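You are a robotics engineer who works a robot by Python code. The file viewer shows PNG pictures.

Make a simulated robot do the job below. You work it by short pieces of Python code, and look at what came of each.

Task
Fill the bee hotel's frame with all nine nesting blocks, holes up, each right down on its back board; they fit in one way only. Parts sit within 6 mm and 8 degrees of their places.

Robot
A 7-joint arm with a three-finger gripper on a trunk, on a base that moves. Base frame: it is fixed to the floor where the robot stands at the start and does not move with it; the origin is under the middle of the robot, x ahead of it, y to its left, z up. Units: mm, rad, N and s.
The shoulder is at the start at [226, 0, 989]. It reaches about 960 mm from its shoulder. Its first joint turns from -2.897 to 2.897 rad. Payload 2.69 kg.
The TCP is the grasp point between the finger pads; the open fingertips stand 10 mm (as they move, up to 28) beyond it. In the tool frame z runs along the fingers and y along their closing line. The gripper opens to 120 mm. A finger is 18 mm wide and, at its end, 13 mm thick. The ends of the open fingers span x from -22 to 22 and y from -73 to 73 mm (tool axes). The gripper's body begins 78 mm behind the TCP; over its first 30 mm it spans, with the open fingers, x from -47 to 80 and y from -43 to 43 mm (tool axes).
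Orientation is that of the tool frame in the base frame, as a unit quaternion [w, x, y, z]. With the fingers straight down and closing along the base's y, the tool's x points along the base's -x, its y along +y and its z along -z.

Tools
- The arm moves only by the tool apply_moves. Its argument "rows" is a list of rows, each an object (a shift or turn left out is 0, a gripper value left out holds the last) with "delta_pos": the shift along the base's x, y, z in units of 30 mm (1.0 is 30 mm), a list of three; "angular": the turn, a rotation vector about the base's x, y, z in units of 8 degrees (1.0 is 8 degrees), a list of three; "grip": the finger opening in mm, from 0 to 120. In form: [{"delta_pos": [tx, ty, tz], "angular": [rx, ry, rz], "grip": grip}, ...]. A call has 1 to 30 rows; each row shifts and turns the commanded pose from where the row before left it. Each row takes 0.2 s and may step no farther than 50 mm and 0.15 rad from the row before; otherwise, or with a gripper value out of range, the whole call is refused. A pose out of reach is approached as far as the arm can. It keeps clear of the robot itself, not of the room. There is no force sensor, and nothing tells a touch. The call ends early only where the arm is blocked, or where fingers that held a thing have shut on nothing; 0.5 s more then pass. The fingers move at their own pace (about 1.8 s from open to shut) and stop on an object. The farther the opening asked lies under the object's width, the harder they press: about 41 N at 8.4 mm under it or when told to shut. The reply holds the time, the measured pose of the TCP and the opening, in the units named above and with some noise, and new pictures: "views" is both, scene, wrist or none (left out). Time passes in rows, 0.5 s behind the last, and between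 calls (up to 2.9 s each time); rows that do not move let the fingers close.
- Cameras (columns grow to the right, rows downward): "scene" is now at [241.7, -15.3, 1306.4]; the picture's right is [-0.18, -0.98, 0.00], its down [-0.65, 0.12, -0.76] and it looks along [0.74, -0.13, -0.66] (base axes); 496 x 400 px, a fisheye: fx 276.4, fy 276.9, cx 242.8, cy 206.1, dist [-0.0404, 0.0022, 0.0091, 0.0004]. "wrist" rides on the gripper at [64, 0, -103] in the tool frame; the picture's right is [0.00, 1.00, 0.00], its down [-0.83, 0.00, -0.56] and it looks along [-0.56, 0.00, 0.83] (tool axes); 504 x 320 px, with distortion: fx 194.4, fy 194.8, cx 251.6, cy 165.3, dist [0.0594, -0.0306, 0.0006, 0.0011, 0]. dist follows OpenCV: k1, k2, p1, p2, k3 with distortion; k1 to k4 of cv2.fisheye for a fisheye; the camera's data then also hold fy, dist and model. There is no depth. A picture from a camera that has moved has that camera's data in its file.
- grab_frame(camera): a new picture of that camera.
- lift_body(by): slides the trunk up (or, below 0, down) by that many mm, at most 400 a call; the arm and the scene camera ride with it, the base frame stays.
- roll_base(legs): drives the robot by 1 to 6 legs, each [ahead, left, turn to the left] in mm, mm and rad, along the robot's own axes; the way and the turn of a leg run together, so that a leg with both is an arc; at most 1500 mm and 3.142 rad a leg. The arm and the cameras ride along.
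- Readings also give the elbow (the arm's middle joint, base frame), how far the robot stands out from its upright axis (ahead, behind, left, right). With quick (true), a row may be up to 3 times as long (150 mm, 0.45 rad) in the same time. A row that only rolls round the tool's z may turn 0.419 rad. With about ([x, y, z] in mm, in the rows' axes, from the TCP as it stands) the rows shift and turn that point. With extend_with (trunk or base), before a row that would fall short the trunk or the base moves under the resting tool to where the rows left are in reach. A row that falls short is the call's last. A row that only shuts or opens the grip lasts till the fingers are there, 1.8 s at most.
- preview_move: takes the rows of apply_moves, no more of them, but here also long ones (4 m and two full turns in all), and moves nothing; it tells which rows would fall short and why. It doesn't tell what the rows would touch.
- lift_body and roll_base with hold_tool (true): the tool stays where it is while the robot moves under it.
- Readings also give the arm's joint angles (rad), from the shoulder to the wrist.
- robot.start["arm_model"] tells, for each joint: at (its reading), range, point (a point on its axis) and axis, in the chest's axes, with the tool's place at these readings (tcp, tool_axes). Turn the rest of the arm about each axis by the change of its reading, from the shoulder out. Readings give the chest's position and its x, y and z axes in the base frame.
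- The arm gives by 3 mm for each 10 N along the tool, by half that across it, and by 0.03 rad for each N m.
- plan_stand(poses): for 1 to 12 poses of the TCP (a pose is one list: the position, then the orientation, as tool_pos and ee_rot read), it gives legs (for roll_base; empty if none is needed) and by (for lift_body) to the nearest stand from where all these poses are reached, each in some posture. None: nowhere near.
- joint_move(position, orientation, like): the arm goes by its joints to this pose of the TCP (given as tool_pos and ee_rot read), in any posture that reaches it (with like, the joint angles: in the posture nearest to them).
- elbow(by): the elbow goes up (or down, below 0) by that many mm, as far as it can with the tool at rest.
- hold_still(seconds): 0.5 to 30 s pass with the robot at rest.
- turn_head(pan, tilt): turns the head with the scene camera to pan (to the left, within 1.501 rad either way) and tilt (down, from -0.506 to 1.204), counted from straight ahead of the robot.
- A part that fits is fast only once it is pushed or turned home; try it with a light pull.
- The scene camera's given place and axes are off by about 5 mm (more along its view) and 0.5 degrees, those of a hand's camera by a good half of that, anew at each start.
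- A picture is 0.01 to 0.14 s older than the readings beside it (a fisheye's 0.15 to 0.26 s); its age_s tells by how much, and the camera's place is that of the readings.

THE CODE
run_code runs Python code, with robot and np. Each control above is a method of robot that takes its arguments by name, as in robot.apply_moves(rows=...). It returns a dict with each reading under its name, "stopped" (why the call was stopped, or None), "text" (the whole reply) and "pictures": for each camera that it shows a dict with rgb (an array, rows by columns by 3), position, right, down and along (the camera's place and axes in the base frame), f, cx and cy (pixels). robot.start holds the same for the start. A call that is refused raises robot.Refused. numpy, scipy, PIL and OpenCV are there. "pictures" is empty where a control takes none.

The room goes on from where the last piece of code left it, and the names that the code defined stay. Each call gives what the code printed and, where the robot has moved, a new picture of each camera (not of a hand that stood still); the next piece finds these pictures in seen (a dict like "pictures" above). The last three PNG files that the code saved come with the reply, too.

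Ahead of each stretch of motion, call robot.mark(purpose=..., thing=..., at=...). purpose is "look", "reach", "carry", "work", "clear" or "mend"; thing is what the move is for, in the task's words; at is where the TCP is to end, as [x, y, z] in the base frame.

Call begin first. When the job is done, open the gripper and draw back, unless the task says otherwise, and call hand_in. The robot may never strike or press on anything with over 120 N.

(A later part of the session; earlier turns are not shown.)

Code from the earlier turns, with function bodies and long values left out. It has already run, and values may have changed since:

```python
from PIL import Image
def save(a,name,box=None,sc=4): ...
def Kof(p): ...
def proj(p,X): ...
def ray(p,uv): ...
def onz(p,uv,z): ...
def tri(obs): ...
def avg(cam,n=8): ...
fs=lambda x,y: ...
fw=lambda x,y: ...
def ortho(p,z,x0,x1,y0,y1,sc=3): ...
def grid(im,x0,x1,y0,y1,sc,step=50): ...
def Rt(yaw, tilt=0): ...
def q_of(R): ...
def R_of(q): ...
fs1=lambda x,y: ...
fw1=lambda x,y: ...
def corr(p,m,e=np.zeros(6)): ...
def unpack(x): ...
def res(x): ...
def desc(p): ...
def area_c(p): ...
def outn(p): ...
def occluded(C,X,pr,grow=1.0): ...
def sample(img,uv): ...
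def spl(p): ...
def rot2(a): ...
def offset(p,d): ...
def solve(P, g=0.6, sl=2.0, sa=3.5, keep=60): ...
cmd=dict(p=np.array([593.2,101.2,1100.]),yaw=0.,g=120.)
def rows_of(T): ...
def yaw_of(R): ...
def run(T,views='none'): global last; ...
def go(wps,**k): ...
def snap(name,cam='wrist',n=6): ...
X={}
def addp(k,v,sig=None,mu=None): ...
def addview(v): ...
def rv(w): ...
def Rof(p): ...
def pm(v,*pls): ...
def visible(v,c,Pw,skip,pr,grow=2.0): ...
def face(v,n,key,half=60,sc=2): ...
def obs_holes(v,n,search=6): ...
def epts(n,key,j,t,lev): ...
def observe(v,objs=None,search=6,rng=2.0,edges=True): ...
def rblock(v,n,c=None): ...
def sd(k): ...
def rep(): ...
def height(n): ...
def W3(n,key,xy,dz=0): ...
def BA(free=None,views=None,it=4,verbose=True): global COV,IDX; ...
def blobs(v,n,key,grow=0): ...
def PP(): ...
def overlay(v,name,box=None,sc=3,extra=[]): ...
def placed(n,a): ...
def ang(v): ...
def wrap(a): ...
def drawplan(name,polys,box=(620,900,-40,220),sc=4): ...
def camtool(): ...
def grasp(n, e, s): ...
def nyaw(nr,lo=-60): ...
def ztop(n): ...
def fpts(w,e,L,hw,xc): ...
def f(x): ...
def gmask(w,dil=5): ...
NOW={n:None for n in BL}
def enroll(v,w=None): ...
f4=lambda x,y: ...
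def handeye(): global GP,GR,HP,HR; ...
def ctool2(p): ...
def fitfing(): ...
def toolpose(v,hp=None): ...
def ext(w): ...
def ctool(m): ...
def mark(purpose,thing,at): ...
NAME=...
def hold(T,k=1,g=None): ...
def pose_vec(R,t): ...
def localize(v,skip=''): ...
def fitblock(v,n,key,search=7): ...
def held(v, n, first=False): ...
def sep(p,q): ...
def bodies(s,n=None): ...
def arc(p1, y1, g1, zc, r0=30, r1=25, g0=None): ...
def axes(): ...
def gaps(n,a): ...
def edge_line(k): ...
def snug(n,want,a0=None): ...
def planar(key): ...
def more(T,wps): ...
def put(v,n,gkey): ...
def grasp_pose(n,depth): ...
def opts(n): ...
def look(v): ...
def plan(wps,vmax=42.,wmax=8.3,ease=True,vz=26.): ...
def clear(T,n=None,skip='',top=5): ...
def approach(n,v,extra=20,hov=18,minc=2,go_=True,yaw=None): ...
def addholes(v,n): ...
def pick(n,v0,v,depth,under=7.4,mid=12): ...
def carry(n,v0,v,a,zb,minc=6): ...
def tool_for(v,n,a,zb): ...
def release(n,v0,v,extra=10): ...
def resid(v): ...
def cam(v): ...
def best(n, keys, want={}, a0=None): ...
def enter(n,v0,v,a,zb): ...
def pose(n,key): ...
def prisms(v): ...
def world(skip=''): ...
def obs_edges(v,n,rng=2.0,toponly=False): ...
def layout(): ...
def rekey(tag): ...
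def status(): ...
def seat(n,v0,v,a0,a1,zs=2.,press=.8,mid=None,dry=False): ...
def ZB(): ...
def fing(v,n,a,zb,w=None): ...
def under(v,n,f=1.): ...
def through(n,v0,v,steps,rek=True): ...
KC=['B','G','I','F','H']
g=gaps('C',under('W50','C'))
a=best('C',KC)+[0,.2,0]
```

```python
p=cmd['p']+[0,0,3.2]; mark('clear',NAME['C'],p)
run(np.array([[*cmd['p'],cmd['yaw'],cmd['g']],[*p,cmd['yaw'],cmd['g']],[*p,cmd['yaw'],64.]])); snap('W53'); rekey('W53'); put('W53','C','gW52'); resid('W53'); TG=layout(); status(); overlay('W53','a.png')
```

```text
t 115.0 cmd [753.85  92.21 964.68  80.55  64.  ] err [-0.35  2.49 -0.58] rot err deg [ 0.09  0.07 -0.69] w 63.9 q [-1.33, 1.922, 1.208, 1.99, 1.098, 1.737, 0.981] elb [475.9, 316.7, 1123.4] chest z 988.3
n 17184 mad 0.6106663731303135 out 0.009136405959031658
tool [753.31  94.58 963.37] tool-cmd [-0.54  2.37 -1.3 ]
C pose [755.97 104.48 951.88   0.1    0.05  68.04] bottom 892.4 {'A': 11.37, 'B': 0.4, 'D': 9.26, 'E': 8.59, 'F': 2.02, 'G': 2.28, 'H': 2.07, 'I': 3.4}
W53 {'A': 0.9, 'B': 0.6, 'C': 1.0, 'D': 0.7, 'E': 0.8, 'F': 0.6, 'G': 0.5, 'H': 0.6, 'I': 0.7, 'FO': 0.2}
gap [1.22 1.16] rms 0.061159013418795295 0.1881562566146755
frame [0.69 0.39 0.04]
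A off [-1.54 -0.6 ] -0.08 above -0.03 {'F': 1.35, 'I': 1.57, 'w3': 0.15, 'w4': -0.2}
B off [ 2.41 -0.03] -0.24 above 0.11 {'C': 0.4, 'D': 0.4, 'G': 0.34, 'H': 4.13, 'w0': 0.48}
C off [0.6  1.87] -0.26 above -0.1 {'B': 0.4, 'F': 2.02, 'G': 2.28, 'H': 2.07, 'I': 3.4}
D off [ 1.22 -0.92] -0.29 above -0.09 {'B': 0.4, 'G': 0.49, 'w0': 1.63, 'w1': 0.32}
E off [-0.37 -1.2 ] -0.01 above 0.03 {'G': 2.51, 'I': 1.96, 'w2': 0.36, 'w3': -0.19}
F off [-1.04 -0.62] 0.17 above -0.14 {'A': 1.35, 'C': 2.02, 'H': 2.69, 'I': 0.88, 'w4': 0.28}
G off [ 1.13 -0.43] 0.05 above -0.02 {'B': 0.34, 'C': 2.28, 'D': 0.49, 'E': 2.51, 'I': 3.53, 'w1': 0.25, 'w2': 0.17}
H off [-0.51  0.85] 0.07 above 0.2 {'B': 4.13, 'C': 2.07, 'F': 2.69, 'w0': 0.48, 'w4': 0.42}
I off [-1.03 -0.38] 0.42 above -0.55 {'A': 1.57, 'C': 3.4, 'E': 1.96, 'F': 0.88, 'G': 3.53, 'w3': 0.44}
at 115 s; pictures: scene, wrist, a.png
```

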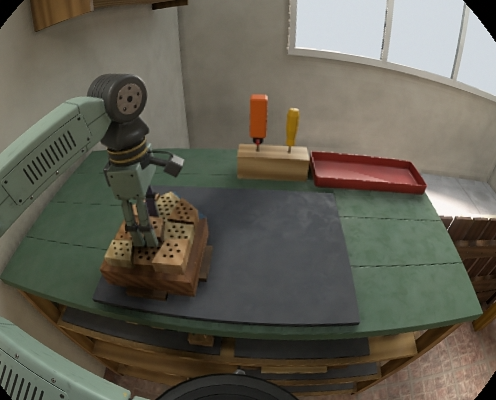

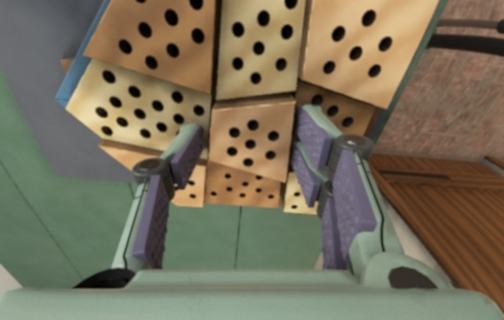

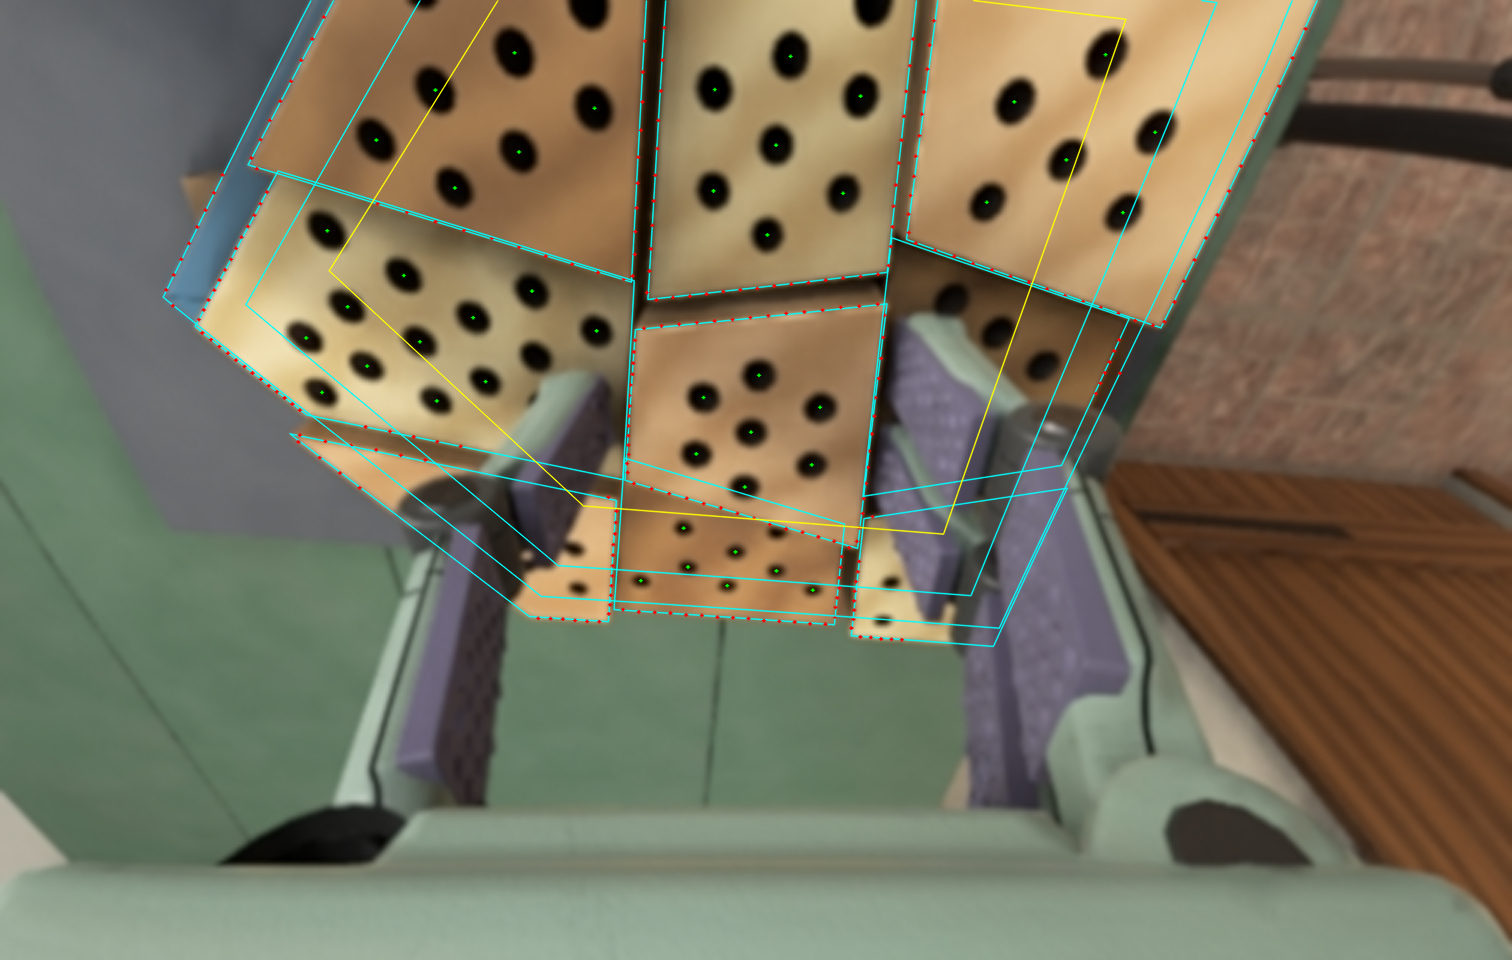

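```python
p0=cmd['p'].copy(); p=np.array([735,10,1090.])
T=plan([(p0+[0,0,42],cmd['yaw'],64),(p0+[-3,-12,75],cmd['yaw'],84),(p,cmd['yaw'],120)]); clear(T)
mark('clear','bee hotel',p); run(T)
snap('W54'); rekey('W54'); enroll('W54'); localize('W54'); BA(it=3); resid('W54'); TG=layout(); status()
Image.fromarray(ortho(cam('W54'),945,620,900,-20,215,4)).save('a.png'); save(avg('scene',4)['rgb'],'b.png',(70,80,440,340),3.5)
```

```text
clear [(('pair', 'C'), (3.4, 0.0)), (('thumb', 'C'), (5.2, 0.0)), (('pair', 'F'), (5.7, 0.0)), (('thumb', 'G'), (5.7, 0.0)), (('pair', 'H'), (6.4, 0.0))]
t 116.9 cmd [ 735.     10.   1090.     80.55  120.  ] err [-1.3  2.6  0. ] rot err deg [ 0.07 -0.09 -0.52] w 120.2 q [-1.159, 2.101, 1.005, 1.817, 0.883, 1.901, 0.812] elb [511.8, 263.9, 1189.5] chest z 989.1
n 17598 mad 0.609585084663745 out 0.00909194226616661
W54 {'A': 1.0, 'B': 0.7, 'C': 0.8, 'D': 0.7, 'E': 0.5, 'F': 0.8, 'G': 0.4, 'H': 0.6, 'I': 0.9, 'FO': 0.5}
gap [1.22 1.16] rms 0.05997833188820672 0.1738534129863052
frame [ 0.56  0.06 -0.04]
A off [-1.41 -0.32] 0.25 above -0.04 {'F': 1.55, 'I': 1.78, 'w3': 0.35, 'w4': -0.24}
B off [2.37 0.19] -0.13 above 0.09 {'C': 0.16, 'D': 0.46, 'G': 0.29, 'H': 4.31, 'w0': 0.28}
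C off [0.77 2.26] -0.14 above -0.13 {'B': 0.16, 'F': 2.22, 'G': 2.19, 'H': 2.39, 'I': 3.17}
D off [ 1.3  -0.55] -0.16 above -0.08 {'B': 0.46, 'G': 0.36, 'w0': 1.3, 'w1': 0.13}
E off [ 0.04 -0.61] 0.03 above 0.03 {'G': 2.38, 'I': 2.0, 'w2': 0.66, 'w3': 0.47}
F off [-1.02 -0.29] 0.21 above -0.15 {'A': 1.55, 'C': 2.22, 'H': 2.6, 'I': 1.05, 'w4': 0.21}
G off [1.26 0.14] 0.14 above -0.03 {'B': 0.29, 'C': 2.19, 'D': 0.36, 'E': 2.38, 'I': 3.48, 'w1': -0.16, 'w2': 0.56}
H off [-0.7   1.12] 0.05 above 0.21 {'B': 4.31, 'C': 2.39, 'F': 2.6, 'w0': 0.27, 'w4': 0.18}
I off [-0.72  0.18] 0.58 above -0.58 {'A': 1.78, 'C': 3.17, 'E': 2.0, 'F': 1.05, 'G': 3.48, 'w3': 1.02}
at 117 s; pictures: scene, wrist, a.png, b.png
```

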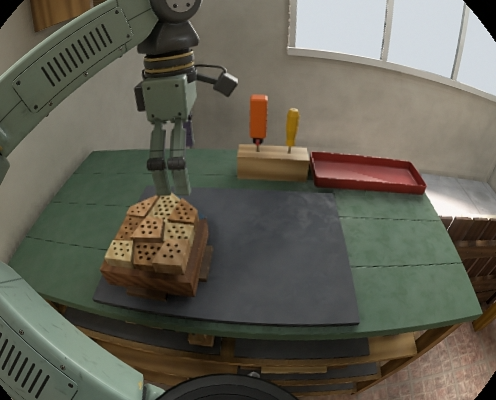

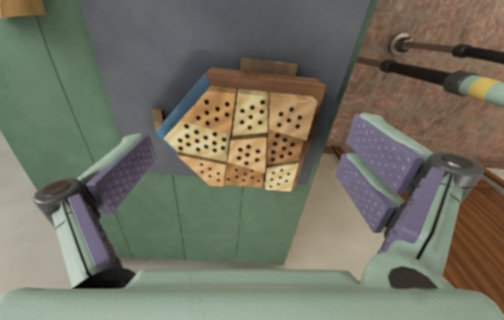

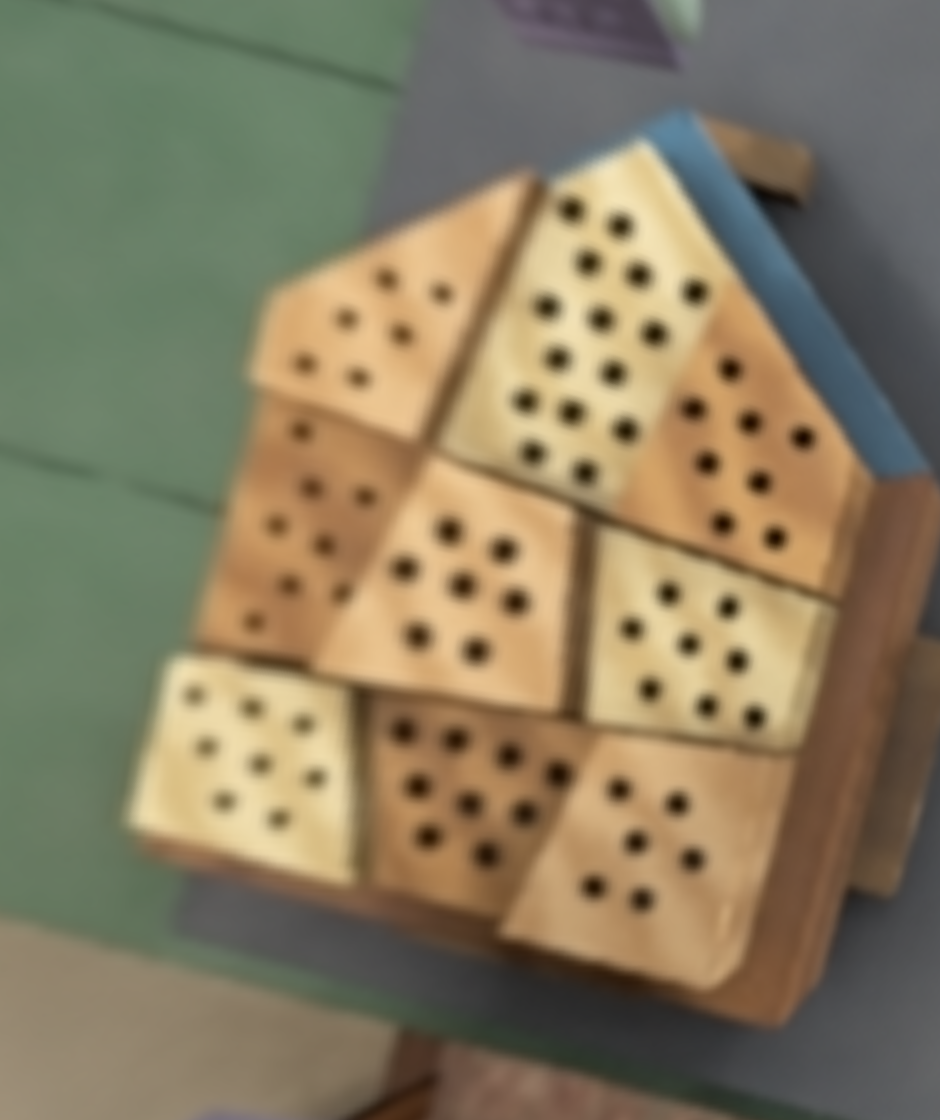

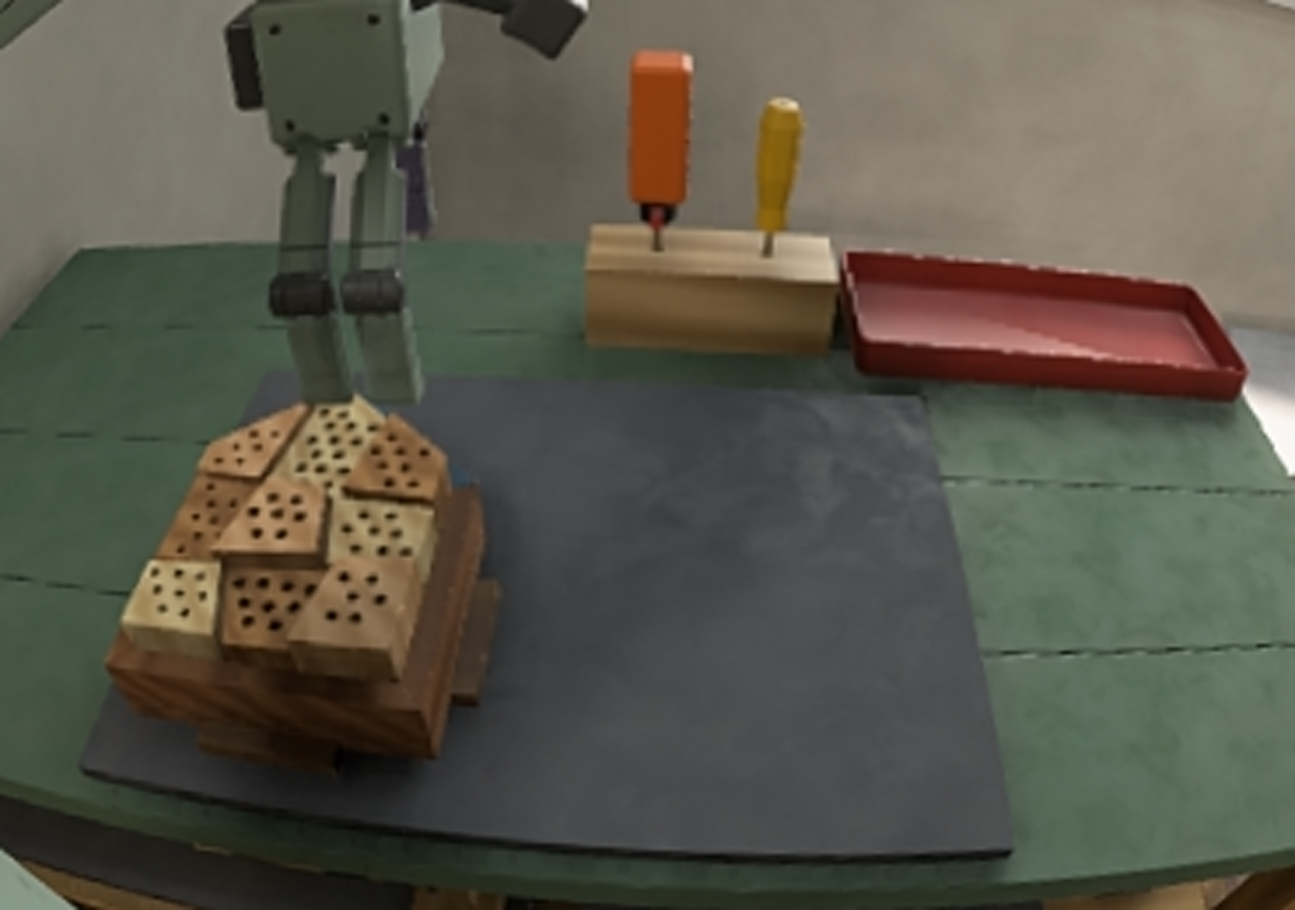

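Request:
hand_in()

```text
Handed in.
```

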